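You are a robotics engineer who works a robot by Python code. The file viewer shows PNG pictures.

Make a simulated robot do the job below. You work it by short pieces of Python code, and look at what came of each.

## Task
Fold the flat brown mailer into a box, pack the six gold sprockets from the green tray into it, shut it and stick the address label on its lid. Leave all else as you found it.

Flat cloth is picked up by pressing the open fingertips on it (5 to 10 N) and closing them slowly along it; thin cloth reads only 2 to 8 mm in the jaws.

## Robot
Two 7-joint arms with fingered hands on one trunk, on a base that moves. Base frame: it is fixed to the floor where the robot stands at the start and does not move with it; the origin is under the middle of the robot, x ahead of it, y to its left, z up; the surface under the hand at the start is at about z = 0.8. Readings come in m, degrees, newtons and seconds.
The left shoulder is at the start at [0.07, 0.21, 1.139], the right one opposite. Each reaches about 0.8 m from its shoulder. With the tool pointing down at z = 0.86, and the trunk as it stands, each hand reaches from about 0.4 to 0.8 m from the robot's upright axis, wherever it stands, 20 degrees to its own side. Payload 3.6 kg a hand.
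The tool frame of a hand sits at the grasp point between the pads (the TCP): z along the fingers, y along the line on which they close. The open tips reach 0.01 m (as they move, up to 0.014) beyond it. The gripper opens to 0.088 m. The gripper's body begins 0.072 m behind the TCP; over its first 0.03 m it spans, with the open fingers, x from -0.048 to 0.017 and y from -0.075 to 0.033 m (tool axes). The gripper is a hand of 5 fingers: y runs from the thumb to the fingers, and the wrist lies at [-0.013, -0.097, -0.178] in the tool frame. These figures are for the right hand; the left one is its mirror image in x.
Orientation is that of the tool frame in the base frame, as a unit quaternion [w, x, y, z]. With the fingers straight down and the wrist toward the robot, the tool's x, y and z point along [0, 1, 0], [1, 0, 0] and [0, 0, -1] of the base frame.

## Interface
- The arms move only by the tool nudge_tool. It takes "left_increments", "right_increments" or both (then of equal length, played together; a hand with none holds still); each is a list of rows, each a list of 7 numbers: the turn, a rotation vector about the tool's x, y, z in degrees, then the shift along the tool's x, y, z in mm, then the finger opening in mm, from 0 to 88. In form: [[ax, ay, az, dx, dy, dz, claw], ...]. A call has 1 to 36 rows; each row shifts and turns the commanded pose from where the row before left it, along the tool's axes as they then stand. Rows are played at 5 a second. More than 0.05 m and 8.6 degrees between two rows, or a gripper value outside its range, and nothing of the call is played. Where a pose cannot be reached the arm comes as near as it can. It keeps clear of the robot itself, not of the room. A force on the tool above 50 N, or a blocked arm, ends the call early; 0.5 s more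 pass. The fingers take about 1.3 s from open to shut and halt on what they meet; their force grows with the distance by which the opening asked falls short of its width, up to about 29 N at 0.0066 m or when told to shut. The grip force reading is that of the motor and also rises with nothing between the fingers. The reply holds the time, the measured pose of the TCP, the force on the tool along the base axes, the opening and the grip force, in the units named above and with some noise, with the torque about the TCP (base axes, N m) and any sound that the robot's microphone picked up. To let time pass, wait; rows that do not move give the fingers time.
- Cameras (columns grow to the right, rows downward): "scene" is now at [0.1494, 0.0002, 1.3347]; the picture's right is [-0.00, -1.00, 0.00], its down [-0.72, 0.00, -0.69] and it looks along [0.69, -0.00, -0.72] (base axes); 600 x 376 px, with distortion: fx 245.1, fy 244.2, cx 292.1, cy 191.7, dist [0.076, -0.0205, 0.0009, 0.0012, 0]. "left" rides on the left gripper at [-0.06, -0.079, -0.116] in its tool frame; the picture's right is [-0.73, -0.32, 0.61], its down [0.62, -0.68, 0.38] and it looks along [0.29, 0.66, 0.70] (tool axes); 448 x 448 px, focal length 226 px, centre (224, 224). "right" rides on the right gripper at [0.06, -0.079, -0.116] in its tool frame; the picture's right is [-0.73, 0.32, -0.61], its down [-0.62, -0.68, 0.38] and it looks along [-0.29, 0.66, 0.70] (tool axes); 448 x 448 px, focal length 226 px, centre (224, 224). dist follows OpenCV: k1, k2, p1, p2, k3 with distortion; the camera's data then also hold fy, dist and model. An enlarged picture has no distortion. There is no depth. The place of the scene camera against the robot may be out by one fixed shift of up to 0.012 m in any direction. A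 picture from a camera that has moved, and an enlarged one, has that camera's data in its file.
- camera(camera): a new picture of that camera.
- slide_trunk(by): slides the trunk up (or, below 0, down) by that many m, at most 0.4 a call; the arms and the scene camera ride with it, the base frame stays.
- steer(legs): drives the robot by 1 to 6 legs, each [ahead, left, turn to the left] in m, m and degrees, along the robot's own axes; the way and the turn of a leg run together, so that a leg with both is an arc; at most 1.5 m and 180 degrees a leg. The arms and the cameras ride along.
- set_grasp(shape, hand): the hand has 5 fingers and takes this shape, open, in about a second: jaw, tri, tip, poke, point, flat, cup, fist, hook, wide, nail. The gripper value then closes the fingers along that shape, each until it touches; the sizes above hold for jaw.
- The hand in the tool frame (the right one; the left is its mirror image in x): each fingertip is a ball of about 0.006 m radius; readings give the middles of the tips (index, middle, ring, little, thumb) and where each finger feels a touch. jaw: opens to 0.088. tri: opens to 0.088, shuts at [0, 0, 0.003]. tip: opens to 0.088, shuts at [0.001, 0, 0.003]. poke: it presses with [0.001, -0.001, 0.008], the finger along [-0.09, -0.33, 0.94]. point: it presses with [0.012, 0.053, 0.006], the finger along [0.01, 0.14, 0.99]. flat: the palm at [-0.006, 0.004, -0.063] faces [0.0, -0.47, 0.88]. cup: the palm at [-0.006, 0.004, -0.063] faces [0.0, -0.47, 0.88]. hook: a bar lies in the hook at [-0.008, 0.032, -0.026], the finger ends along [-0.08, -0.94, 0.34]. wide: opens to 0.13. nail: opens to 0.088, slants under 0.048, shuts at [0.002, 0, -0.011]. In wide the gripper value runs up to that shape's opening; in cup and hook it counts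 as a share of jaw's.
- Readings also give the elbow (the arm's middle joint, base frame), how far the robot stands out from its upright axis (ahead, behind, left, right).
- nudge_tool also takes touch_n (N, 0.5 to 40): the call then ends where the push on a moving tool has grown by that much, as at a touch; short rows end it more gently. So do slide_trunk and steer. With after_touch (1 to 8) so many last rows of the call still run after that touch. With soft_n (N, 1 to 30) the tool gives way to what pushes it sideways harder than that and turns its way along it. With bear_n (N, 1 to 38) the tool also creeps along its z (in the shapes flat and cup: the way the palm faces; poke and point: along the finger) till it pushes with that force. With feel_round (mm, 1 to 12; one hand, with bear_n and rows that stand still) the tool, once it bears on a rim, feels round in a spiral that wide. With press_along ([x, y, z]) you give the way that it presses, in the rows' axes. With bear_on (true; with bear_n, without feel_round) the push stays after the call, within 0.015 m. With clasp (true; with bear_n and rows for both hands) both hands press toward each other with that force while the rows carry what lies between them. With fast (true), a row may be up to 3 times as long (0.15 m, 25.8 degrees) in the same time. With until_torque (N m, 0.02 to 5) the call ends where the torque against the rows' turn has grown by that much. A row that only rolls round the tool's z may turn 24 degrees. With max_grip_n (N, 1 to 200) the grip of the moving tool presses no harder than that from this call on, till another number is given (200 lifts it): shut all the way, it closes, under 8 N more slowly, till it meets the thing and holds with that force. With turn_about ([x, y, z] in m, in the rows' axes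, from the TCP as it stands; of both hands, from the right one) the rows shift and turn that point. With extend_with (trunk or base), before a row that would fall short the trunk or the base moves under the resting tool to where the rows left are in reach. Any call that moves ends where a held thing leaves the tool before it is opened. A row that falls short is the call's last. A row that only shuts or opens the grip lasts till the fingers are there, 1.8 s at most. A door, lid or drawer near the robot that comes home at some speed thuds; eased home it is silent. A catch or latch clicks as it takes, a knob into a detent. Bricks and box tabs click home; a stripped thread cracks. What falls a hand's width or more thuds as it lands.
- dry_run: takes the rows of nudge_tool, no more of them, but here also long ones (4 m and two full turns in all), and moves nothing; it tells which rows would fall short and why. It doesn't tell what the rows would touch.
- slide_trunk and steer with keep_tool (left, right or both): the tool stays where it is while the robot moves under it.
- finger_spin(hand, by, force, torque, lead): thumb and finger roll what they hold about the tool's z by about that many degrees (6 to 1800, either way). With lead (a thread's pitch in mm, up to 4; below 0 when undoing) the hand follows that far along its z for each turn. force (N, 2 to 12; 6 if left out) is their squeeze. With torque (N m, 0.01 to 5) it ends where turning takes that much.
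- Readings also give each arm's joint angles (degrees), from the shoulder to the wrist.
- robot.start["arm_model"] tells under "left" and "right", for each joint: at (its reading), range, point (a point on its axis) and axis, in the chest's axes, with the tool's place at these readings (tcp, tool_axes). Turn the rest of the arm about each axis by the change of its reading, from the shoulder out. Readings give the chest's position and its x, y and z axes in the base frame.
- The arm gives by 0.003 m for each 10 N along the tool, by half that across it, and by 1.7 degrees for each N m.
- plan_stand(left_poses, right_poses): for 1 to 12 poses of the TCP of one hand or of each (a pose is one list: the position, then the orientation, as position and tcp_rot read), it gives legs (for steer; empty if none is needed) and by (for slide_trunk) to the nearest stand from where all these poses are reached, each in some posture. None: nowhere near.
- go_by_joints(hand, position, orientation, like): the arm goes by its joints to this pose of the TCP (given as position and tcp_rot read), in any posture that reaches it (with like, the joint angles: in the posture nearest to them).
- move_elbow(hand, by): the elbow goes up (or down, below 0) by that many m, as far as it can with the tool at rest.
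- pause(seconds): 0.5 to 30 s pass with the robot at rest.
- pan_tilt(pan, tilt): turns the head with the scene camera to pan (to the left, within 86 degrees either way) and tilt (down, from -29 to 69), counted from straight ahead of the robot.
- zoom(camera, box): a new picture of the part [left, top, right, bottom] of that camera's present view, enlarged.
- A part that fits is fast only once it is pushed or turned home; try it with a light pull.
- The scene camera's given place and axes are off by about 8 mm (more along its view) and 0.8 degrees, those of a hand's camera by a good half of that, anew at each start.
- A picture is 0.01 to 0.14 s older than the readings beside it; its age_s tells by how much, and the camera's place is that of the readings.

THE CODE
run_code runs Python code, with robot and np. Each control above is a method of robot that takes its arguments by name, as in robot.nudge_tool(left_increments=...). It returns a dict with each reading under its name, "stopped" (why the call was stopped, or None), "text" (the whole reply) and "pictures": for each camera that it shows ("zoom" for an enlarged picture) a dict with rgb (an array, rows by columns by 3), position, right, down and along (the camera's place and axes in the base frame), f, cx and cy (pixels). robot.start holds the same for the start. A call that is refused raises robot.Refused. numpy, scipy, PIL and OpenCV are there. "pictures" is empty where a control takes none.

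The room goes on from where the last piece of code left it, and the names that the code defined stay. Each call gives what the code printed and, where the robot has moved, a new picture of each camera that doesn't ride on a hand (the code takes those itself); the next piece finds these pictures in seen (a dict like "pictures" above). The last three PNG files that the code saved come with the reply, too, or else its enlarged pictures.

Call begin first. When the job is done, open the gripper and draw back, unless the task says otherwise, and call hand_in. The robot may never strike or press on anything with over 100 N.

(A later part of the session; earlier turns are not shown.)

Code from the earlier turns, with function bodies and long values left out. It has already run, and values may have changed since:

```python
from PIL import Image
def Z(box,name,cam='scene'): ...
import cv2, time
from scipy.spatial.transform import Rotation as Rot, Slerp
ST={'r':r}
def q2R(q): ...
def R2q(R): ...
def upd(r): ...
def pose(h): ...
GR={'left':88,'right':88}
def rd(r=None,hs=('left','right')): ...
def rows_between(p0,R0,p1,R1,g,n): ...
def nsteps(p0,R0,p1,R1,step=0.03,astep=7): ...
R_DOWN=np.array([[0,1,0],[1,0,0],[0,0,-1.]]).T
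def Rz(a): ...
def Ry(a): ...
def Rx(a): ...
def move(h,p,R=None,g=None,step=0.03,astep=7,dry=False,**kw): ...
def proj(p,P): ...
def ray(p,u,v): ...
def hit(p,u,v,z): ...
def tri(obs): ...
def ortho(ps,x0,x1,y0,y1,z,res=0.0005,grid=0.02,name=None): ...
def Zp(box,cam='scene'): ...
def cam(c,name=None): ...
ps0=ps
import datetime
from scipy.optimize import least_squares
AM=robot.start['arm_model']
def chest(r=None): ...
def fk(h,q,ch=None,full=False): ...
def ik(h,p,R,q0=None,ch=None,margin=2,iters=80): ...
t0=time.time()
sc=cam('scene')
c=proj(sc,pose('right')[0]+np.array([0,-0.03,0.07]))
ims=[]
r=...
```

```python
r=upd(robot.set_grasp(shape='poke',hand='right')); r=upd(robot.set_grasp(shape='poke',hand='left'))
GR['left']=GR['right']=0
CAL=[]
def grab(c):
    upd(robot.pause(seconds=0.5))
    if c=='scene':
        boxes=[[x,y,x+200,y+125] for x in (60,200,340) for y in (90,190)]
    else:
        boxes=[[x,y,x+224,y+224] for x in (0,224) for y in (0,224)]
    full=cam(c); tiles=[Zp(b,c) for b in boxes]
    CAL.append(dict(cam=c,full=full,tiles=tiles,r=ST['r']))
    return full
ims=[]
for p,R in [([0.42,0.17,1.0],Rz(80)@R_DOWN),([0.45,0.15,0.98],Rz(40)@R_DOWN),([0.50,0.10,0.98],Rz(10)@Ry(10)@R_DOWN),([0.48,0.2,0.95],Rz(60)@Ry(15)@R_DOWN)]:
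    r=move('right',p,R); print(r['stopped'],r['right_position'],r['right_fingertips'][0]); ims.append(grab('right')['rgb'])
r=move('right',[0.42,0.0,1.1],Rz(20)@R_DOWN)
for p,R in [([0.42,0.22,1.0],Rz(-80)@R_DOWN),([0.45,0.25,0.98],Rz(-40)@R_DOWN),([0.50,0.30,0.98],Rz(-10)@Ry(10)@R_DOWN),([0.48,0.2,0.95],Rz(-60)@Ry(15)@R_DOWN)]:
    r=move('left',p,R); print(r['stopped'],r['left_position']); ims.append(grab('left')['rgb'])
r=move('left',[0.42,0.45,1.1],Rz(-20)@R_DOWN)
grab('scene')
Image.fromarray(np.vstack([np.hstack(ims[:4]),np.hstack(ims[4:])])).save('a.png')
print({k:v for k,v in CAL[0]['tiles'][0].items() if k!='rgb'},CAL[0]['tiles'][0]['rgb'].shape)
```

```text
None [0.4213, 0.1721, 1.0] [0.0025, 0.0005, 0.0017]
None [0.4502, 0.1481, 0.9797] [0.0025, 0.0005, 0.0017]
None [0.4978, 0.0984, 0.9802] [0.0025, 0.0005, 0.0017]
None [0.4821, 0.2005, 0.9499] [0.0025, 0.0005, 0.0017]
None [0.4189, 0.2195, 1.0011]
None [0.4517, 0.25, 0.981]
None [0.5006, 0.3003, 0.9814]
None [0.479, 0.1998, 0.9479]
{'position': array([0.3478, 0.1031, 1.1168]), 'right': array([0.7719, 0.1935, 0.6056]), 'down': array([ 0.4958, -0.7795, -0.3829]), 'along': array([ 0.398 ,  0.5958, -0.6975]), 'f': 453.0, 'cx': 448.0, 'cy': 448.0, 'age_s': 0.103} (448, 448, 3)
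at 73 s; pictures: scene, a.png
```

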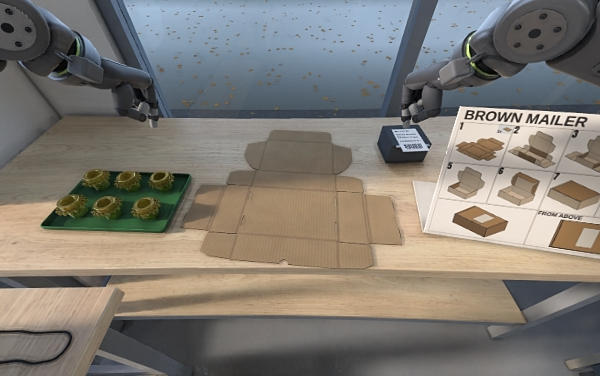

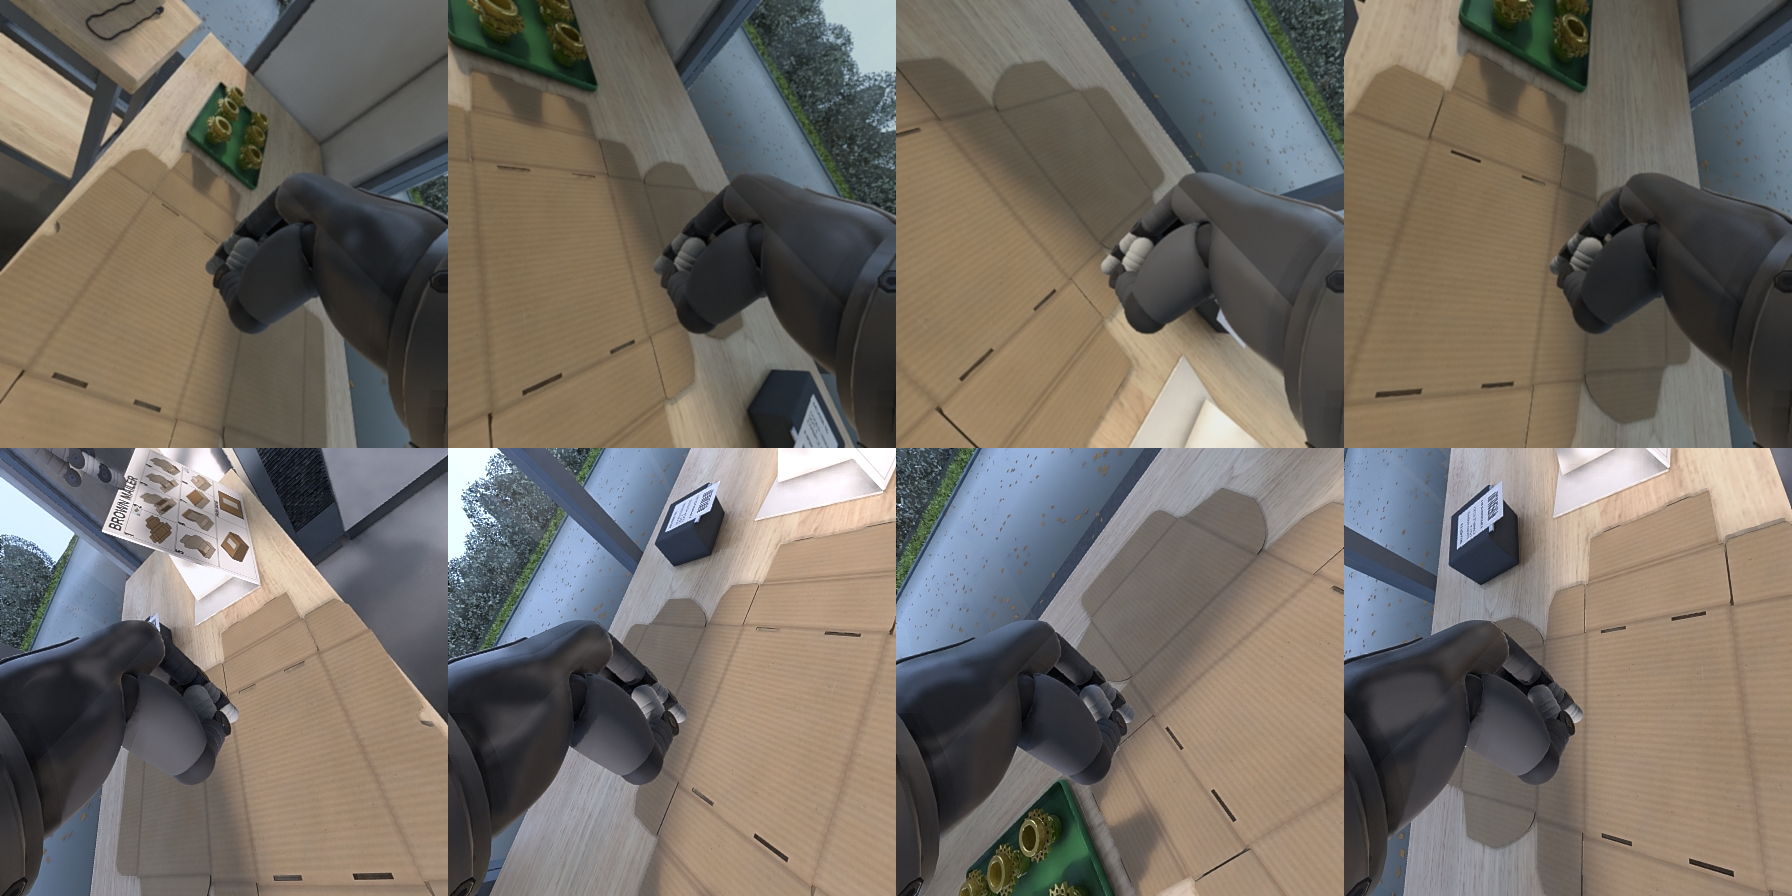

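```python
def tipw(h,i=0,r=None):
    r=r or ST['r']; return np.array(r[h+'_position'])+q2R(r[h+'_tcp_rot'])@np.array(r[h+'_fingertips'][i])
def touch(h,d,dist,n=2.0,step=0.002,**kw):
    p0,R0=pose(h); d=np.array(d,float); d/=np.linalg.norm(d); k=min(36,int(np.ceil(dist/step)))
    rows=rows_between(p0,R0,p0+d*dist,R0,GR[h],k)
    return upd(robot.nudge_tool(**{h+'_increments':rows},touch_n=n,**kw))
for xy in [(0.60,0.42),(0.44,0.25)]:
    move('left',[*xy,0.90],Rz(-25)@R_DOWN); move('left',[*xy,0.835])
    r=touch('left',[0,0,-1],0.05,2.5); rd(hs=['left']); r=upd(robot.pause(seconds=1)); print(r['left_mean force'],tipw('left'),r['left_fingertips'][0])
    move('left',[*xy,0.90])
```

```text
t 79.7 stopped: stopped in row 15 (left hand): the force on the tool changed by as much as was asked; the commanded pose now lies on the row's line, as far along as the tool got
  left [0.6009, 0.4181, 0.8089] [0.0, 0.842, 0.539, -0.001] F [0.0, 0.6, 1.1] T [0.02, 0.04, -0.04] op 0.0 gf 0.1 J [72.3, 22.6, -81.2, 33.4, 92.3, -42.0, -21.2]
  >> left_touch: [[-0.0035, 0.0034, 0.0094], -, -, -, -]
  >> left joints allow a turn about the tool's z of: [0.0, 0.0]
  >> stopped in row 15 (left hand): the force on the tool changed by as much as was asked; the commanded pose now lies on the row's line, as far along as the tool got
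[-0.22, -0.03, 0.75] [0.5984 0.4187 0.8067] [-0.002, -0.0002, 0.0022]
t 88.8 stopped: stopped in row 14 (left hand): the force on the tool changed by as much as was asked; the commanded pose now lies on the row's line, as far along as the tool got
  left [0.4401, 0.2516, 0.8126] [0.0, 0.842, 0.539, -0.001] F [-0.4, -0.3, 0.0] T [0.01, 0.0, -0.02] op 0.0 gf 0.0 J [71.6, 33.4, -92.6, 96.1, 44.3, -52.7, 51.9]
  >> left joints allow a turn about the tool's z of: [100.0, -110.0]
  >> stopped in row 14 (left hand): the force on the tool changed by as much as was asked; the commanded pose now lies on the row's line, as far along as the tool got
[0.02, -0.02, 0.0] [0.4385 0.2501 0.8093] [-0.0022, -0.0007, 0.0034]
at 91 s; pictures: scene
```

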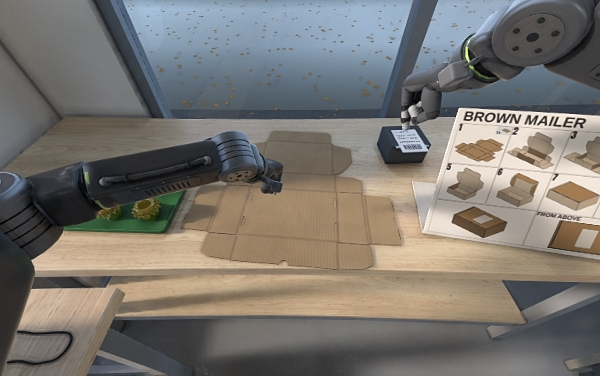

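```python
move('left',[0.42,0.45,1.05],Rz(-20)@R_DOWN)
X0,X1,Y0,Y1,RES=0.26,0.84,-0.12,0.50,0.0005
def og(ps,z=0.803):
    o=ortho(ps,X0,X1,Y0,Y1,z,RES,grid=0); g=cv2.cvtColor(o,cv2.COLOR_RGB2GRAY).astype(np.float32)
    m=cv2.erode((o.sum(2)>0).astype(np.uint8),np.ones((9,9)))
    g=np.log(g+10); g=cv2.GaussianBlur(g,(0,0),1.5)-cv2.GaussianBlur(g,(0,0),8)
    return g*m,m,o
ref,refm,refo=og(ps0)
feats=[(0.490,0.310),(0.4035,0.3185),(0.4695,0.070),(0.383,0.078),(0.530,0.311),(0.365,0.328),(0.509,0.062),(0.342,0.077),(0.598,0.297),(0.580,0.062),(0.290,0.208),(0.505,-0.011),(0.338,0.003),(0.370,0.398),(0.536,0.384),(0.738,0.050),(0.757,0.283)]
def ij(x,y): return (X1-x)/RES,(Y1-y)/RES
OBS=[]
for vi,c in enumerate(CAL):
    g,m,o=og([c['full']]+c['tiles']); out=[]
    for fi,(x,y) in enumerate(feats):
        i,j=[int(round(a)) for a in ij(x,y)]; w=44 if fi<4 else 30; s=36
        if i-w-s<0 or j-w-s<0 or i+w+s>=g.shape[0] or j+w+s>=g.shape[1]: continue
        if m[i-w:i+w,j-w:j+w].mean()<0.95: continue
        T=ref[i-w:i+w+1,j-w:j+w+1]; S=g[i-w-s:i+w+s+1,j-w-s:j+w+s+1]
        cc=cv2.matchTemplate(S,T,cv2.TM_CCOEFF_NORMED); k=np.unravel_index(cc.argmax(),cc.shape)
        if cc.max()>0.55:
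            P=np.array([X1-(i+k[0]-s)*RES,Y1-(j+k[1]-s)*RES,0.803]); f=c['full']
            d=P-f['position']; d/=np.linalg.norm(d)
            OBS.append((vi,fi,np.array([d@f['right'],d@f['down'],d@f['along']]))); out.append((fi,round(float(cc.max()),2),(k[0]-s)*-.5,(k[1]-s)*-.5))
    print(c['cam'],[(a,b,float(c_),float(d_)) for a,b,c_,d_ in out])
```

```text
right [(2, 0.82, 18.0, 8.5), (3, 0.92, 16.0, 8.5), (5, 0.87, 15.0, 15.5), (13, 0.55, 14.5, 8.0)]
right [(2, 0.87, 16.5, 10.5), (3, 0.92, 13.5, 10.0), (6, 0.93, 17.5, 11.0), (11, 0.74, 17.5, 8.0)]
right [(2, 0.88, 16.0, 12.5), (3, 0.9, 12.5, 12.0), (6, 0.88, 17.0, 13.5), (11, 0.64, 16.5, 11.0)]
right [(2, 0.87, 18.0, 8.5), (5, 0.88, 14.5, 17.0), (6, 0.6, 18.0, -18.0), (13, 0.7, 14.5, 12.5)]
left [(2, 0.62, 18.0, 7.5), (3, 0.88, 18.0, 7.0), (7, 0.98, 16.5, 7.5), (12, 0.79, 16.5, 4.5)]
left [(2, 0.6, -17.5, 7.5), (3, 0.81, 18.0, 9.0)]
left [(5, 0.62, 18.0, 18.0)]
left [(2, 0.63, 18.0, 10.5), (3, 0.9, 17.5, 10.0), (7, 0.97, 16.0, 11.0), (12, 0.78, 15.5, 7.5)]
scene [(0, 0.61, -2.5, 7.0), (1, 0.6, -3.0, 7.0), (2, 0.74, -0.0, 5.0), (3, 0.81, -3.0, 5.0), (5, 0.98, -3.0, 7.0), (6, 0.9, -3.0, 5.5), (7, 0.97, -2.5, 5.5), (11, 0.77, -2.5, 5.5), (12, 0.94, -2.5, 5.0), (13, 0.98, -3.0, 7.5), (15, 0.81, -3.0, 7.0), (16, 0.95, -3.5, 7.0)]
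at 93 s; pictures: scene
```

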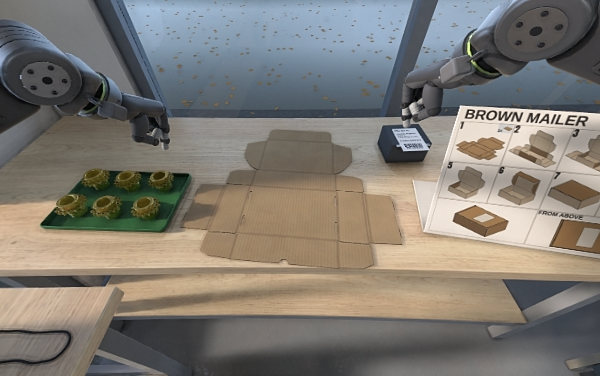

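```python
OBS=[]
for vi,c in enumerate(CAL):
    g,m,o=og([c['full']]+c['tiles']); out=[]
    di,dj=((-36,-24) if c['cam']!='scene' else (4,-12))
    for fi,(x,y) in enumerate(feats):
        i,j=[int(round(a)) for a in ij(x,y)]; w=44 if fi<4 else 30; s=22
        a,b=i+di,j+dj
        if a-w-s<0 or b-w-s<0 or a+w+s>=g.shape[0] or b+w+s>=g.shape[1]: continue
        if m[a-w:a+w,b-w:b+w].mean()<0.95: continue
        T=ref[i-w:i+w+1,j-w:j+w+1]; S=g[a-w-s:a+w+s+1,b-w-s:b+w+s+1]
        cc=cv2.matchTemplate(S,T,cv2.TM_CCOEFF_NORMED); k=np.unravel_index(cc.argmax(),cc.shape)
        if cc.max()>0.6 and 0<k[0]<2*s and 0<k[1]<2*s:
            P=np.array([X1-(a+k[0]-s)*RES,Y1-(b+k[1]-s)*RES,0.803]); f=c['full']
            d=P-f['position']; d/=np.linalg.norm(d)
            OBS.append((vi,fi,np.array([d@f['right'],d@f['down'],d@f['along']]))); out.append((fi,round(float(cc.max()),2),(k[0]-s+di)*-.5,(k[1]-s+dj)*-.5))
    print(c['cam'],[(a,b,float(c_),float(d_)) for a,b,c_,d_ in out])
VIEWS=[(c['cam'],c['full']) for c in CAL]+[('scene',ps0[0])]
for fi,(x,y) in enumerate(feats):
    f=ps0[0]; d=np.array([x,y,0.803])-f['position']; d/=np.linalg.norm(d)
    OBS.append((len(VIEWS)-1,fi,np.array([d@f['right'],d@f['down'],d@f['along']])))
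CI={'left':0,'right':1,'scene':2}
def camM(f): return np.stack([f['right'],f['down'],f['along']],1)
def res(x):
    out=[]; P=x[18:].reshape(-1,3)
    for vi,fi,d in OBS:
        c,f=VIEWS[vi]; e=x[6*CI[c]:6*CI[c]+6]; M=camM(f)
        o=f['position']+M@e[:3]; dd=M@Rot.from_rotvec(e[3:]).apply(d)
        v=P[fi]-o; out+=list(np.cross(v,dd)/0.0007)
    for k in range(3):
        out+=list(x[6*k:6*k+3]/(0.005 if k<2 else 0.012))+list(x[6*k+3:6*k+6]/np.radians(0.6 if k<2 else 0.9))
    for fi in range(len(feats)): out.append((P[fi,2]-0.803)/(0.0005 if fi<8 else 0.004))
    return np.array(out)
x0=np.r_[np.zeros(18),np.array([[x+0.017,y+0.012,0.803] for x,y in feats]).ravel()]
sol=least_squares(res,x0,loss='soft_l1',x_scale=0.003)
E={c:sol.x[6*k:6*k+6] for c,k in CI.items()}
for c in E: print(c,E[c][:3]*1000,np.degrees(E[c][3:]))
print(sol.x[18:].reshape(-1,3)); rr=res(sol.x)[:3*len(OBS)].reshape(-1,3)*0.7
for vi in range(len(VIEWS)): print(vi,np.round([np.linalg.norm(rr[k]) for k,o in enumerate(OBS) if o[0]==vi],1))
```

```text
right [(2, 0.86, 19.5, 8.5), (3, 0.92, 16.0, 8.5), (5, 0.87, 15.0, 15.5), (6, 0.93, 20.5, 9.0), (7, 0.73, 14.5, 9.0)]
right [(2, 0.87, 16.5, 10.5), (3, 0.92, 13.5, 10.0), (5, 0.62, 13.5, 18.0), (6, 0.93, 17.5, 11.0), (7, 0.83, 12.5, 11.0), (11, 0.74, 17.5, 8.0), (16, 0.91, 22.0, 17.5)]
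right [(2, 0.88, 16.0, 12.5), (3, 0.9, 12.5, 12.0), (6, 0.88, 17.0, 13.5), (7, 0.97, 11.0, 12.0), (11, 0.64, 16.5, 11.0), (15, 0.81, 21.5, 16.5), (16, 0.95, 22.0, 19.5)]
right [(2, 0.88, 19.0, 8.5), (3, 0.91, 15.5, 8.0), (5, 0.88, 14.5, 17.0), (6, 0.9, 20.0, 9.5), (13, 0.7, 14.5, 12.5), (15, 0.85, 28.5, 12.0)]
left [(2, 0.85, 23.0, 7.0), (3, 0.88, 18.0, 7.0), (7, 0.98, 16.5, 7.5), (12, 0.79, 16.5, 4.5)]
left [(2, 0.84, 24.5, 8.5), (3, 0.89, 20.0, 9.0), (6, 0.9, 26.5, 9.5)]
left [(5, 0.87, 19.0, 22.5), (6, 0.89, 25.5, 13.0)]
left [(2, 0.85, 26.0, 9.5), (3, 0.9, 17.5, 10.0), (6, 0.92, 24.5, 10.5), (7, 0.97, 16.0, 11.0), (12, 0.78, 15.5, 7.5)]
scene [(0, 0.61, -2.5, 7.0), (2, 0.74, -0.0, 5.0), (3, 0.81, -3.0, 5.0), (5, 0.98, -3.0, 7.0), (6, 0.9, -3.0, 5.5), (7, 0.97, -2.5, 5.5), (10, 0.82, -3.0, 6.5), (11, 0.77, -2.5, 5.5), (12, 0.94, -2.5, 5.0), (13, 0.98, -3.0, 7.5), (15, 0.81, -3.0, 7.0), (16, 0.95, -3.5, 7.0)]
left [-1.3629 -1.8709  1.7331] [-0.6363  0.7477  0.3393]
right [2.6593 0.5898 0.0286] [0.5762 0.1989 0.5825]
scene [ -2.1214 -12.5603  -6.5233] [ 0.4725 -0.6777  0.3961]
[[ 0.5126  0.3323  0.803 ]
 [ 0.4224  0.3408  0.803 ]
 [ 0.49    0.0825  0.8032]
 [ 0.3997  0.0904  0.8032]
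 [ 0.5541  0.3336  0.803 ]
 [ 0.3822  0.3507  0.8032]
 [ 0.5306  0.075   0.8026]
 [ 0.3573  0.0901  0.8031]
 [ 0.6249  0.3193  0.803 ]
 [ 0.6033  0.0749  0.803 ]
 [ 0.3043  0.2254  0.8027]
 [ 0.5256 -0.0004  0.8028]
 [ 0.3528  0.014   0.8031]
 [ 0.3877  0.4231  0.8034]
 [ 0.5611  0.4102  0.803 ]
 [ 0.7706  0.0635  0.8008]
 [ 0.7918  0.3055  0.8025]]
0 [0.3 0.2 0.6 0.3 0.2]
1 [0.4 0.1 0.7 0.2 0.5 0.5 0.2]
2 [0.2 0.3 0.4 0.1 0.3 0.8 0.3]
3 [0.7 1.1 0.3 0.5 4.6 0.3]
4 [0.6 0.6 0.7 0.3]
5 [0.6 0.9 0.2]
6 [0.8 1. ]
7 [2.8 0.7 0.6 0.7 0.6]
8 [0.3 1.5 0.2 0.5 0.6 0.4 0.  0.3 0.4 0.4 0.3 0.1]
9 [0.3 0.  1.1 0.6 0.  0.3 0.5 0.2 0.  0.  0.  0.4 0.1 0.4 0.  0.7 0.3]
at 93 s; pictures: none, as the robot has not moved
```

```python
def fix(p,c):
    if p.get('fixed'): return p
    q=dict(p); M=camM(p); e=E[c]; M2=M@Rot.from_rotvec(e[3:]).as_matrix()
    q['position']=p['position']+M@e[:3]; q['right'],q['down'],q['along']=M2[:,0],M2[:,1],M2[:,2]; q['fixed']=True; q['cam']=c
    return q
def Zp(box,cam='scene'): return fix(robot.zoom(camera=cam, box=[float(b) for b in box])['pictures']['zoom'],cam)
def cam(c,name=None):
    p=fix(robot.camera(camera=c)['pictures'][c],c)
    if name: Image.fromarray(p['rgb']).save(name)
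    return p
BOX={'o':np.array([0.456,0.2125,0.8005]),'yaw':-5.4}
def BR(): return Rz(BOX['yaw'])
def W(p): return BOX['o']+np.asarray(p,float)@BR().T
def Bx(P): return (np.asarray(P,float)-BOX['o'])@BR()
def orthoB(ps,u0,u1,v0,v1,w,res=0.0005,grid=0.02,name=None):
    if isinstance(ps,dict): ps=[ps]
    qs=[]
    for p in ps:
        q=dict(p); q['position']=Bx(p['position'])
        for k in('right','down','along'): q[k]=p[k]@BR()
        qs.append(q)
    return ortho(qs,u0,u1,v0,v1,w,res,grid,name)
psf=[fix(p,'scene') for p in ps0]
o=orthoB(psf,-0.18,0.40,-0.32,0.32,0.003,name='o.png')
```

```text
at 93 s; pictures: o.png
```

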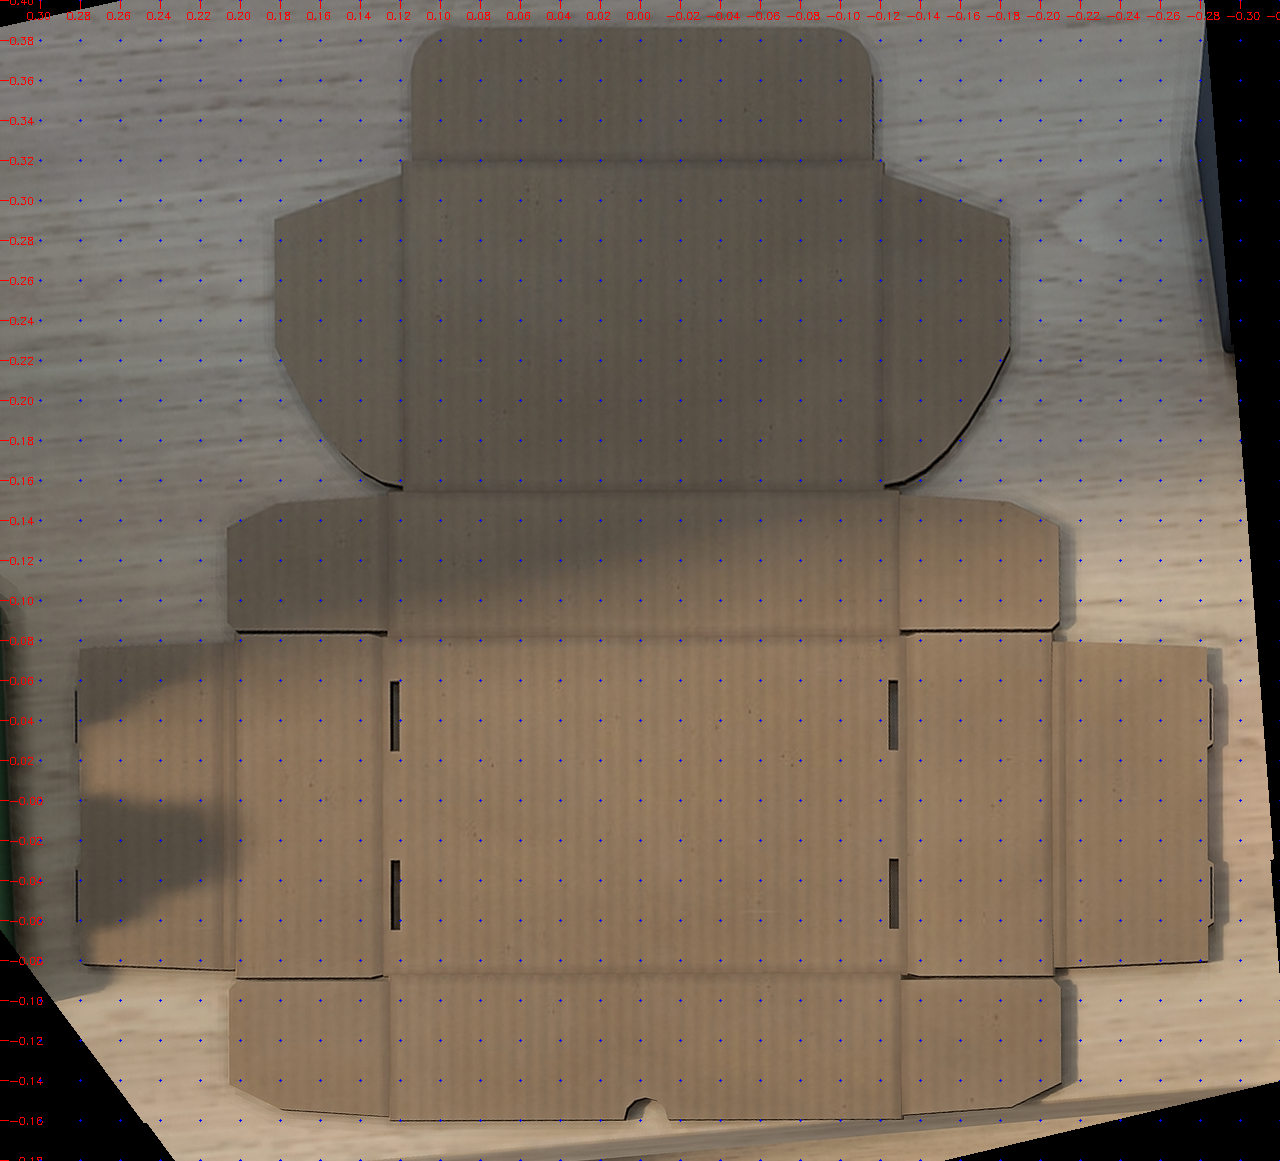

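```python
BOX['o']=W([-0.002,-0.002,0]); print(BOX)
def RB(yaw=0,pitch=0,roll=0):
    # tool-down frame in box axes; pitch>0 swings the fingers toward tool +y, roll about tool y
    return BR()@Rz(yaw)@Ry(-pitch)@Rx(roll)@R_DOWN
def tipo(h,i=0): return np.array(ST['r'][h+'_fingertips'][i])
def path_rows(h,way,off,g=None,step=0.02,astep=6):
    p0,R0=pose(h); g=GR[h] if g is None else g; rows=[]; t0=p0+R0@off
    for w in way:
        t1=np.array(w[0],float); R1=w[1] if w[1] is not None else R0
        gg=w[2] if len(w)>2 else g
        n=nsteps(t0,R0,t1,R1,step,astep); rv=Rot.from_matrix(R0.T@R1).as_rotvec()
        pa,Ra=t0-R0@off,R0
        for k in range(1,n+1):
            Rb=R0@Rot.from_rotvec(rv*k/n).as_matrix(); pb=t0+(t1-t0)*k/n-Rb@off
            rows+=rows_between(pa,Ra,pb,Rb,gg,1); pa,Ra=pb,Rb
        t0,R0=t1,R1
    return rows
def go(h,way,off=None,i=0,g=None,step=0.02,astep=6,dry=False,**kw):
    off=tipo(h,i) if off is None else np.array(off,float)
    rows=path_rows(h,way,off,g,step,astep)
    if dry:
        print(robot.dry_run(**{h+'_increments':rows[:36]})['text']); return
    GR[h]=rows[-1][6]
    for k in range(0,len(rows),36):
        r=upd(robot.nudge_tool(**{h+'_increments':rows[k:k+36]},**kw))
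        if r['stopped']: print('STOP',r['stopped']); break
    for l in r['text'].split('\n'):
        if 'short' in l or 'sound' in l or 'heard' in l: print('!!',l)
    return r
def st(hs=('left','right'),wait=0.5):
    r=upd(robot.pause(seconds=wait)) if wait else ST['r']
    for h in hs: print(h,'tip',Bx(tipw(h)),'th',Bx(tipw(h,4)),'F',np.round(np.array(r.get(h+'_mean force',r[h+'_force']))@BR(),2),'touch',r.get(h+'_touch'),'J',np.round(r[h+'_joint angles']).astype(int))
    known=('time','left','right','trunk travel','robot x','stands out','chest ','head pan')
    for l in r['text'].split('\n'):
        if not l.startswith(known): print('  >>',l)
def hold(h,u,v,R,n=8,w=0.003):
    go(h,[(W([u,v,0.11]),R),(W([u,v,w+0.009]),R)])
    down=pose(h)[1].T@np.array([0,0,-1.])
    r=upd(robot.nudge_tool(**{h+'_increments':[[0,0,0,0,0,0,GR[h]]]*6},bear_n=n,press_along=[float(a) for a in down],bear_on=True))
    return r
r=hold('left',0.02,0.05,RB(-60)); rd(hs=['left']); st(['left'])
upd(robot.set_grasp(shape='point',hand='right')); st(['right'])
go('right',[(W([-0.10,-0.08,0.2]),RB(45)),(W([-0.178,-0.04,0.05]),RB(45)),(W([-0.178,-0.04,0.012]),RB(45))],dry=True)
```

```text
{'o': array([0.4538, 0.2107, 0.8005]), 'yaw': -5.4}
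t 98.8 stopped: None
  left [0.48, 0.2579, 0.8114] [0.002, 0.977, 0.214, 0.002] F [0.9, -0.9, 6.9] T [-0.04, 0.02, 0.02] op 0.0 gf 0.1 J [69.3, 28.3, -82.2, 70.6, 91.9, -48.5, -31.6]
  >> left_touch: [[-0.0048, 0.0018, 0.0075], -, -, -, -]
  >> left joints allow a turn about the tool's z of: [40.0, -140.0]
left tip [0.0203 0.0493 0.0087] th [0.0159 0.0496 0.0446] F [ 0.49 -0.86  6.84] touch [[-0.0041, 0.0028, 0.0082], None, None, None, None] J [ 69  28 -82  71  92 -48 -32]
right tip [ 0.0274 -0.1819  0.2984] th [ 0.0011 -0.1906  0.3217] F [0.35 0.   0.  ] touch None J [112  56 -92 107  86 -70  34]
every row is in reach
right fingertips at the last pose, as now bent (base frame): [[0.273, 0.19, 0.811], [0.24, 0.137, 0.859], [0.247, 0.125, 0.864], [0.254, 0.118, 0.867], [0.25, 0.176, 0.834]]
at 101 s; pictures: scene
```

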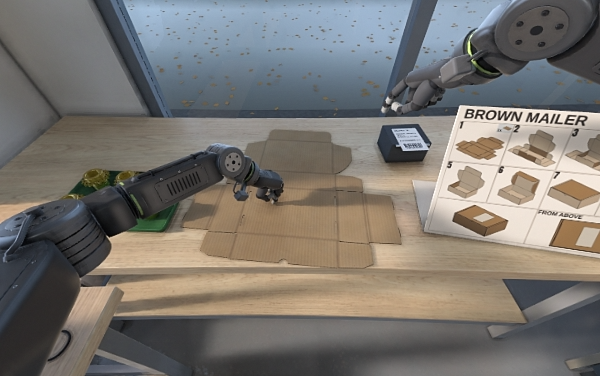

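```python
print(ST['r']['left_elbow'])
def look(P,size=0.12,name='z.png',c='scene'):
    f=cam(c); uv=proj(f,P); d=np.linalg.norm(P-f['position']); s=f['f']*size/d
    H,Wd=f['rgb'].shape[:2]; a=H/Wd
    b=[uv[0]-s,uv[1]-s*a,uv[0]+s,uv[1]+s*a]
    dx=max(0,-b[0])-max(0,b[2]-Wd); dy=max(0,-b[1])-max(0,b[3]-H)
    b=[max(0,b[0]+dx),max(0,b[1]+dy),min(Wd,b[2]+dx),min(H,b[3]+dy)]
    p=Zp(b,c)
    if name: Image.fromarray(p['rgb']).save(name)
    return p
go('right',[(W([-0.10,-0.08,0.2]),RB(45)),(W([-0.172,-0.04,0.05]),RB(45)),(W([-0.172,-0.04,0.012]),RB(45))]); st()
print(ST['r']['right_elbow'])
look(tipw('right'),0.1,'a.png'); look(tipw('right'),0.05,'b.png','right'); look(tipw('right'),0.06,'c.png','left')
```

```text
[0.2131, 0.5259, 1.0398]
left tip [0.0158 0.0557 0.0087] th [0.0164 0.0507 0.0423] F [ 1.82 -2.26  6.22] touch [[-0.0062, -0.0048, 0.0074], None, None, None, None] J [ 69  28 -82  71  92 -49 -32]
right tip [-0.1695 -0.0381  0.0105] th [-0.1892 -0.0563  0.032 ] F [-0.08 -0.25 -0.01] touch None J [  76   43 -110  135   26  -60   70]
[0.1855, -0.2087, 1.0668]
at 108 s; pictures: scene, a.png, b.png, c.png
```

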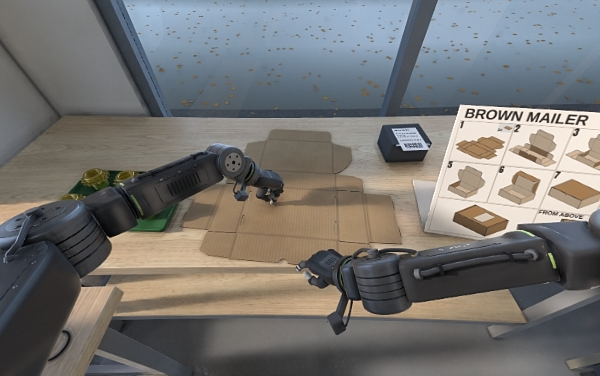

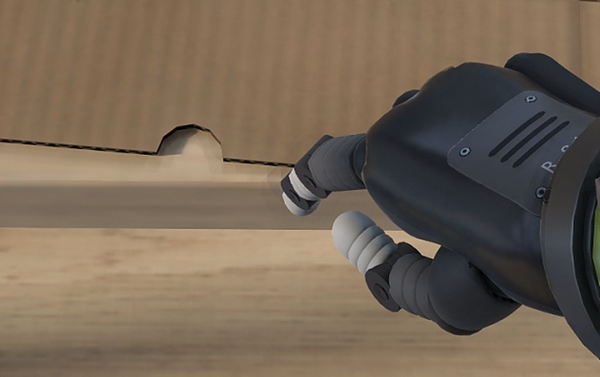

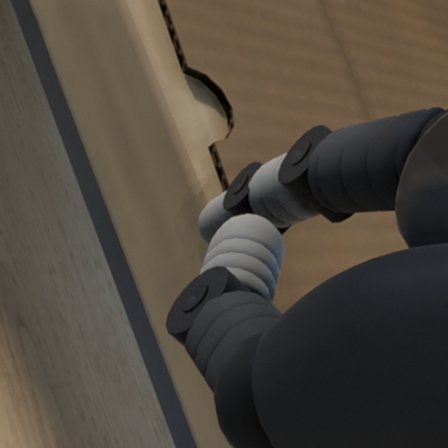

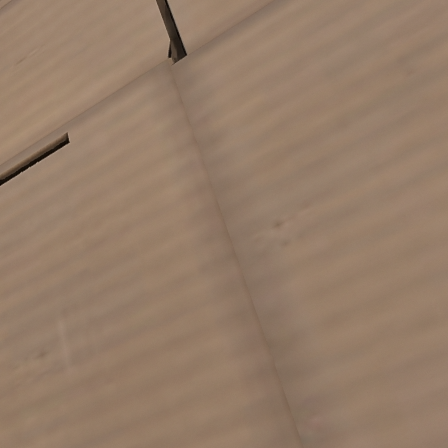

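```python
print(ST['r']['left_position'],ST['r']['left_fingertips'])
A_,B_,H_=0.0845,0.131,0.073
def hinge(P,o,ax,deg): return (np.asarray(P,float)-o)@Rot.from_rotvec(np.radians(deg)*np.array(ax,float)).as_matrix().T+o
ANG=dict(F=0,K=0,FL=0,FR=0,KL=0,KR=0,L=0,R=0,L2=0,R2=0,L3=0,R3=0,D=0,DL=0,DR=0,T=0)
def model(a=None):
    a={**ANG,**(a or {})}; z=0.0025; out={}
    def P(l): return np.array([[x,y,z] for x,y in l])
    def o(x,y): return np.array([x,y,z])
    out['base']=P([(-A_,-B_),(-A_,B_),(A_,B_),(A_,-B_)])
    hF=lambda p:hinge(p,o(-A_,0),[0,1,0],a['F']); hK=lambda p:hinge(p,o(A_,0),[0,-1,0],a['K'])
    hD=lambda p:hK(hinge(p,o(0.1565,0),[0,-1,0],a['D']))
    out['F']=hF(P([(-A_,-.128),(-A_,.128),(-.158,.128),(-.158,-.128)]))
    out['K']=hK(P([(A_,-.128),(A_,.128),(.1565,.128),(.1565,-.128)]))
    out['D']=hD(P([(.1565,-.12),(.1565,.12),(.322,.12),(.322,-.12)]))
    out['T']=hD(hinge(P([(.322,-.115),(.322,.115),(.372,.115),(.389,.098),(.389,-.098),(.372,-.115)]),o(.322,0),[0,-1,0],a['T']))
    for s,n in((1,'L'),(-1,'R')):
        ax=[s,0,0]
        out['F'+n]=hF(hinge(P([(-.087,s*.128),(-.087,s*.204),(-.091,s*.208),(-.139,s*.208),(-.152,s*.183),(-.156,s*.128)]),o(0,s*.128),ax,a['F'+n]))
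        out['K'+n]=hK(hinge(P([(.087,s*.128),(.087,s*.204),(.091,s*.208),(.139,s*.208),(.151,s*.183),(.155,s*.128)]),o(0,s*.128),ax,a['K'+n]))
        out['D'+n]=hD(hinge(P([(.159,s*.12),(.163,s*.135),(.18,s*.156),(.229,s*.184),(.293,s*.184),(.314,s*.12)]),o(0,s*.12),ax,a['D'+n]))
        h1=lambda p:hinge(p,o(0,s*B_),ax,a[n]); h2=lambda p:h1(hinge(p,o(0,s*.204),ax,a[n+'2'])); h3=lambda p:h2(hinge(p,o(0,s*.2105),ax,a[n+'3']))
        out[n]=h1(P([(-.0855,s*B_),(.0855,s*B_),(.0855,s*.204),(-.0855,s*.204)]))
        out[n+'3']=h3(P([(-.082,s*.2105),(.082,s*.2105),(.079,s*.282),(-.079,s*.282)]))
        for k,u in enumerate((-.0445,.0445)):
            out['s%s%d'%(n,k)]=P([(u-.0175,s*.1223),(u+.0175,s*.1223),(u+.0175,s*.1267),(u-.0175,s*.1267)])
    return out
def overlay(p,a=None,name=None,keys=None):
    im=np.ascontiguousarray(p['rgb']).copy()
    for k,poly in model(a).items():
        if keys and k not in keys: continue
        uv=proj(p,W(poly))
        if np.abs(uv).max()<9000: cv2.polylines(im,[np.round(uv*8).astype(np.int32)],True,(0,255,255),1,cv2.LINE_AA,3)
    if name: Image.fromarray(im).save(name)
    return im
def view(name='v.png',a=None,size=0.33,c=(0.03,0,0.04),ov=True):
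    p=look(W(c),size,None); 
    if ov: overlay(p,a,name)
    else: Image.fromarray(p['rgb']).save(name)
    return p
view('a.png'); view('b.png',size=0.12,c=(0,-0.13,0))
```

```text
[0.4807, 0.259, 0.8091] [[-0.003, -0.0076, -0.0001], [0.0073, -0.0026, -0.0387], [0.0209, -0.0055, -0.0475], [0.0308, -0.0071, -0.0521], [-0.0049, -0.0029, -0.0337]]
at 108 s; pictures: a.png, b.png
```

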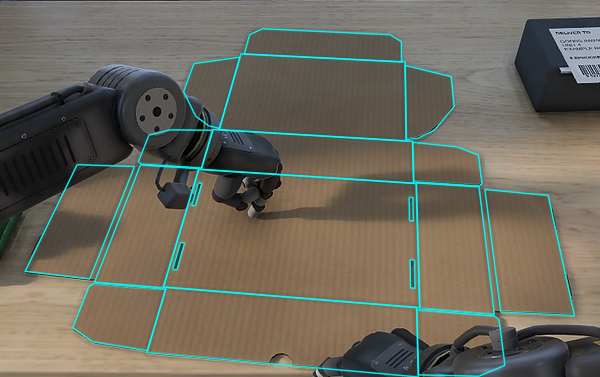

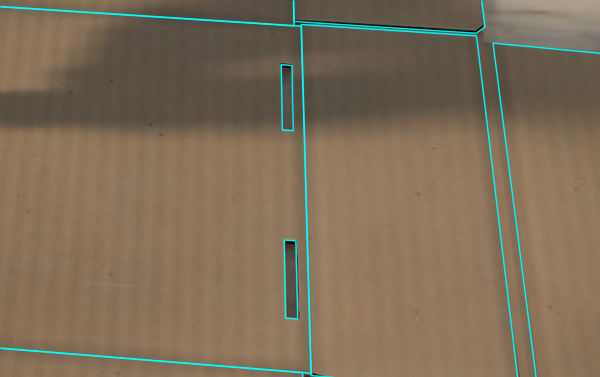

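```python
go('left',[(tipw('left')+[0,0,0.03],None)]); st(['left'])
r=hold('left',0.02,0.05,RB(-60,19,0),n=6); st(['left'],1.0); print(ST['r']['left_fingertips'][0], ST['r']['left_elbow'])
go('right',[(W([-0.1665,-0.04,0.0105]),RB(45))]); st(['right'])
r=touch('right',[0,0,-1],0.008,1.5,step=0.001); st(['right'],1); st(['left'],0); print(ST['r']['left_fingertips'][0])
look(tipw('right'),0.06,'a.png'); look(tipw('right'),0.04,'b.png','right')
```

```text
left tip [0.0198 0.0517 0.0338] th [0.0156 0.0528 0.0686] F [ 0.1  -0.1   0.02] touch None J [ 71  29 -81  73  91 -51 -29]
left tip [0.018  0.0486 0.0076] th [0.009  0.059  0.0407] F [-0.71  0.66  5.71] touch [[-0.0044, 0.0012, 0.0093], None, None, None, None] J [ 57  34 -69  74 104 -38 -50]
[-0.0022, -0.0009, 0.002] [0.1812, 0.5522, 0.9928]
right tip [-0.1671 -0.039   0.0124] th [-0.1868 -0.0572  0.0339] F [ 0.38  0.09 -0.4 ] touch None J [  77   44 -109  134   27  -60   70]
right tip [-0.1657 -0.0396  0.004 ] th [-0.1855 -0.0578  0.0254] F [-0.21 -0.13  0.57] touch [[0.0117, 0.0585, 0.0041], None, None, None, None] J [  76   44 -110  133   26  -59   70]
left tip [0.0161 0.0527 0.007 ] th [0.0085 0.0609 0.0402] F [-2.05  1.31  5.32] touch [[-0.0043, -0.0011, 0.0069], None, None, None, None] J [ 57  34 -69  74 104 -38 -50]
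[-0.0022, -0.0033, 0.0012]
at 118 s; pictures: scene, a.png, b.png
```

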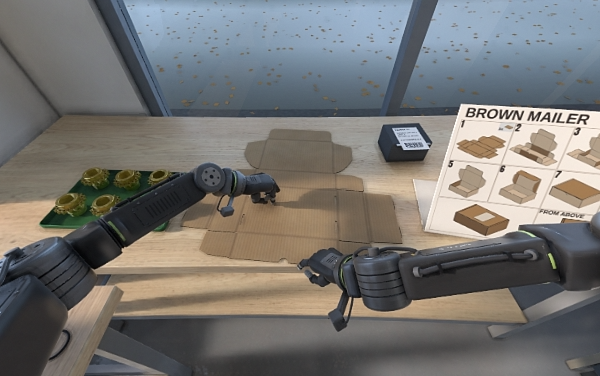

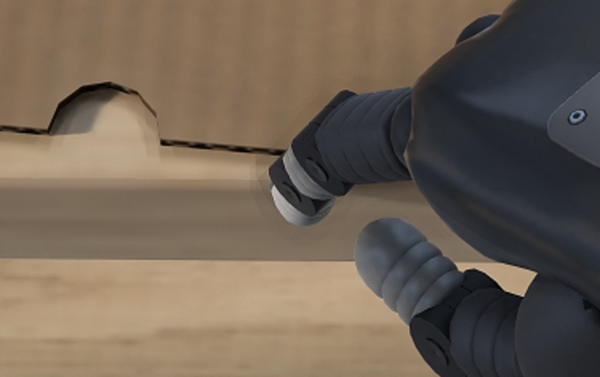

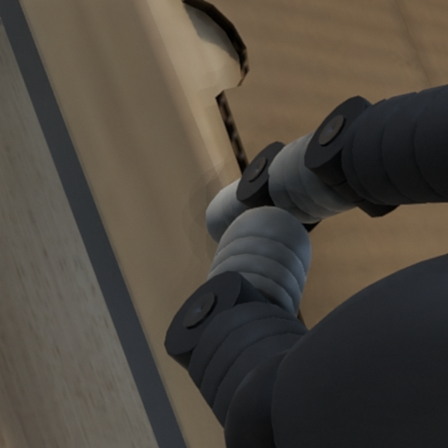

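```python
def rel(h,dB,n=1,g=None,**kw):
    p0,R0=pose(h); d=BR()@np.array(dB,float)
    if g is not None: GR[h]=g
    r=upd(robot.nudge_tool(**{h+'_increments':rows_between(p0,R0,p0+d,R0,GR[h],n)},**kw))
    if r['stopped']: print('STOP',r['stopped'])
    return r
for k in range(3):
    rel('right',[0.0015,0,0],2); st(['right'])
rel('right',[0.001,0,0.010],8); st()
look(tipw('right'),0.06,'a.png'); look(tipw('right'),0.04,'b.png','right')
```

```text
right tip [-0.1655 -0.0406  0.0023] th [-0.1839 -0.0582  0.0239] F [-0.55 -0.17  1.07] touch [[0.0109, 0.056, 0.004], None, None, None, None] J [  76   44 -110  133   26  -59   69]
right tip [-0.1652 -0.0403  0.0046] th [-0.1836 -0.0579  0.0261] F [-1.28 -0.25  1.44] touch [[0.0116, 0.055, 0.0045], None, None, None, None] J [  76   44 -110  133   26  -58   69]
right tip [-0.1611 -0.0413  0.004 ] th [-0.1821 -0.0591  0.0255] F [-0.95  0.09  1.42] touch [[0.0097, 0.053, 0.0048], None, None, None, None] J [  76   44 -110  133   26  -58   69]
left tip [0.0183 0.0495 0.007 ] th [0.0083 0.0604 0.0406] F [-1.92  2.3   5.09] touch [[-0.0034, 0.0028, 0.0079], None, None, None, None] J [ 57  34 -69  74 103 -38 -50]
right tip [-0.1619 -0.041   0.012 ] th [-0.1812 -0.0582  0.0336] F [ 0.5   0.08 -0.01] touch None J [  77   44 -109  134   28  -59   69]
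at 125 s; pictures: scene, a.png, b.png
```

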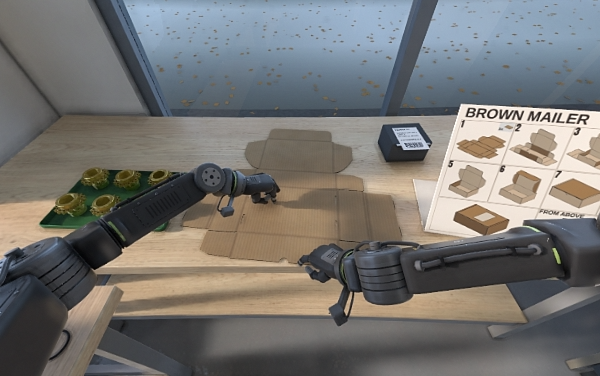

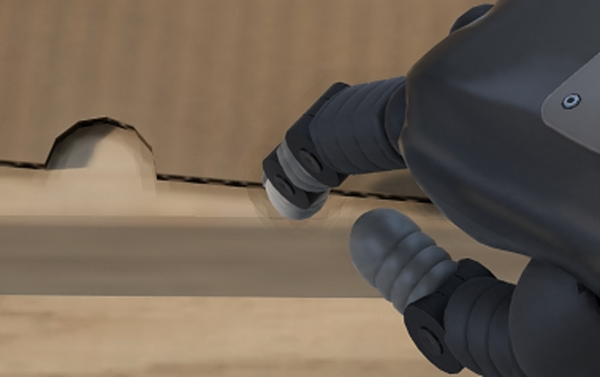

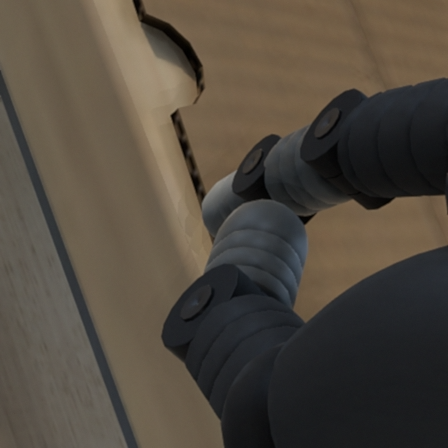

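```python
def avg(h,n=4,i=0):
    ps=[];fs=[]
    for k in range(n):
        r=upd(robot.pause(seconds=0.5)); ps.append(tipw(h,i)); fs.append(r[h+'_mean force'])
    return Bx(np.mean(ps,0)), np.mean(fs,0)@BR(), np.std(ps,0)
rel('right',[-0.006,0,0],2); rel('right',[0,0,-0.0075],4); print(avg('right'), ST['r'].get('right_touch'), tipo('right'))
for k in range(5):
    rel('right',[0.002,0,0],2); print(avg('right',2), ST['r'].get('right_touch'), tipo('right'))
look(tipw('right'),0.06,'a.png'); look(tipw('right'),0.04,'b.png','right')
```

```text
(array([-0.1664, -0.0407,  0.004 ]), array([ 0.149 , -0.0085,  0.1625]), array([0.0001, 0.0001, 0.0001])) None [0.0117 0.0519 0.0001]
(array([-0.1645, -0.0414,  0.0039]), array([ 0.1546,  0.0648, -0.055 ]), array([0.    , 0.    , 0.0001])) None [0.0117 0.0519 0.0001]
(array([-0.1631, -0.0411,  0.0044]), array([-0.0141, -0.1168,  0.26  ]), array([0., 0., 0.])) None [0.0117 0.0519 0.0001]
(array([-0.1615, -0.0403,  0.0051]), array([-0.5543,  0.0732,  0.005 ]), array([0.0002, 0.0005, 0.0002])) [[0.0093, 0.0571, 0.0025], None, None, None, None] [0.0113 0.0514 0.0001]
(array([-0.1597, -0.0418,  0.0055]), array([-2.9895, -0.6241,  0.79  ]), array([0.0006, 0.    , 0.0001])) [[0.0091, 0.0568, 0.004], None, None, None, None] [0.0108 0.0521 0.0001]
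(array([-0.1569, -0.0403,  0.0062]), array([-2.8846, -1.0963,  0.205 ]), array([0.    , 0.0003, 0.0009])) [[0.0078, 0.0577, 0.0031], None, None, None, None] [0.0109 0.0527 0.0004]
at 139 s; pictures: scene, a.png, b.png
```

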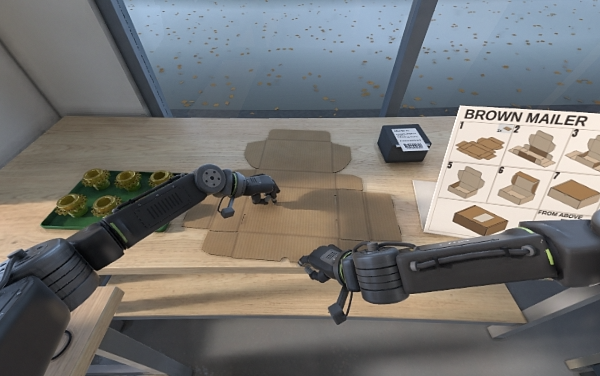

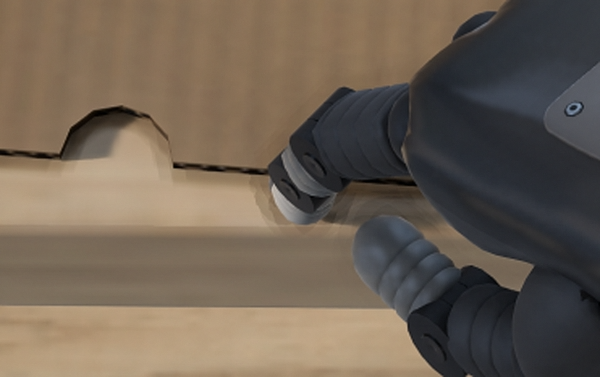

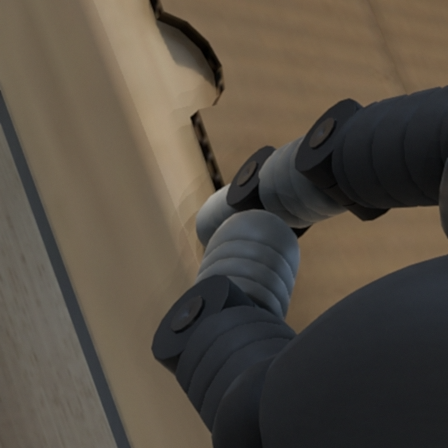

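```python
rel('right',[0.002,0,0.012],8); st()
look(tipw('right'),0.06,'a.png'); look(tipw('right'),0.04,'b.png','right'); view('c.png')
```

```text
left tip [0.0213 0.0462 0.0087] th [0.0096 0.0599 0.041 ] F [0.08 1.31 6.3 ] touch [[-0.0032, 0.0054, 0.01], None, None, None, None] J [ 56  33 -68  74 103 -38 -51]
right tip [-0.1542 -0.0412  0.0161] th [-0.1746 -0.0583  0.038 ] F [-0.02  0.33 -0.22] touch None J [  78   44 -109  133   29  -58   68]
at 142 s; pictures: scene, a.png, b.png, c.png
```

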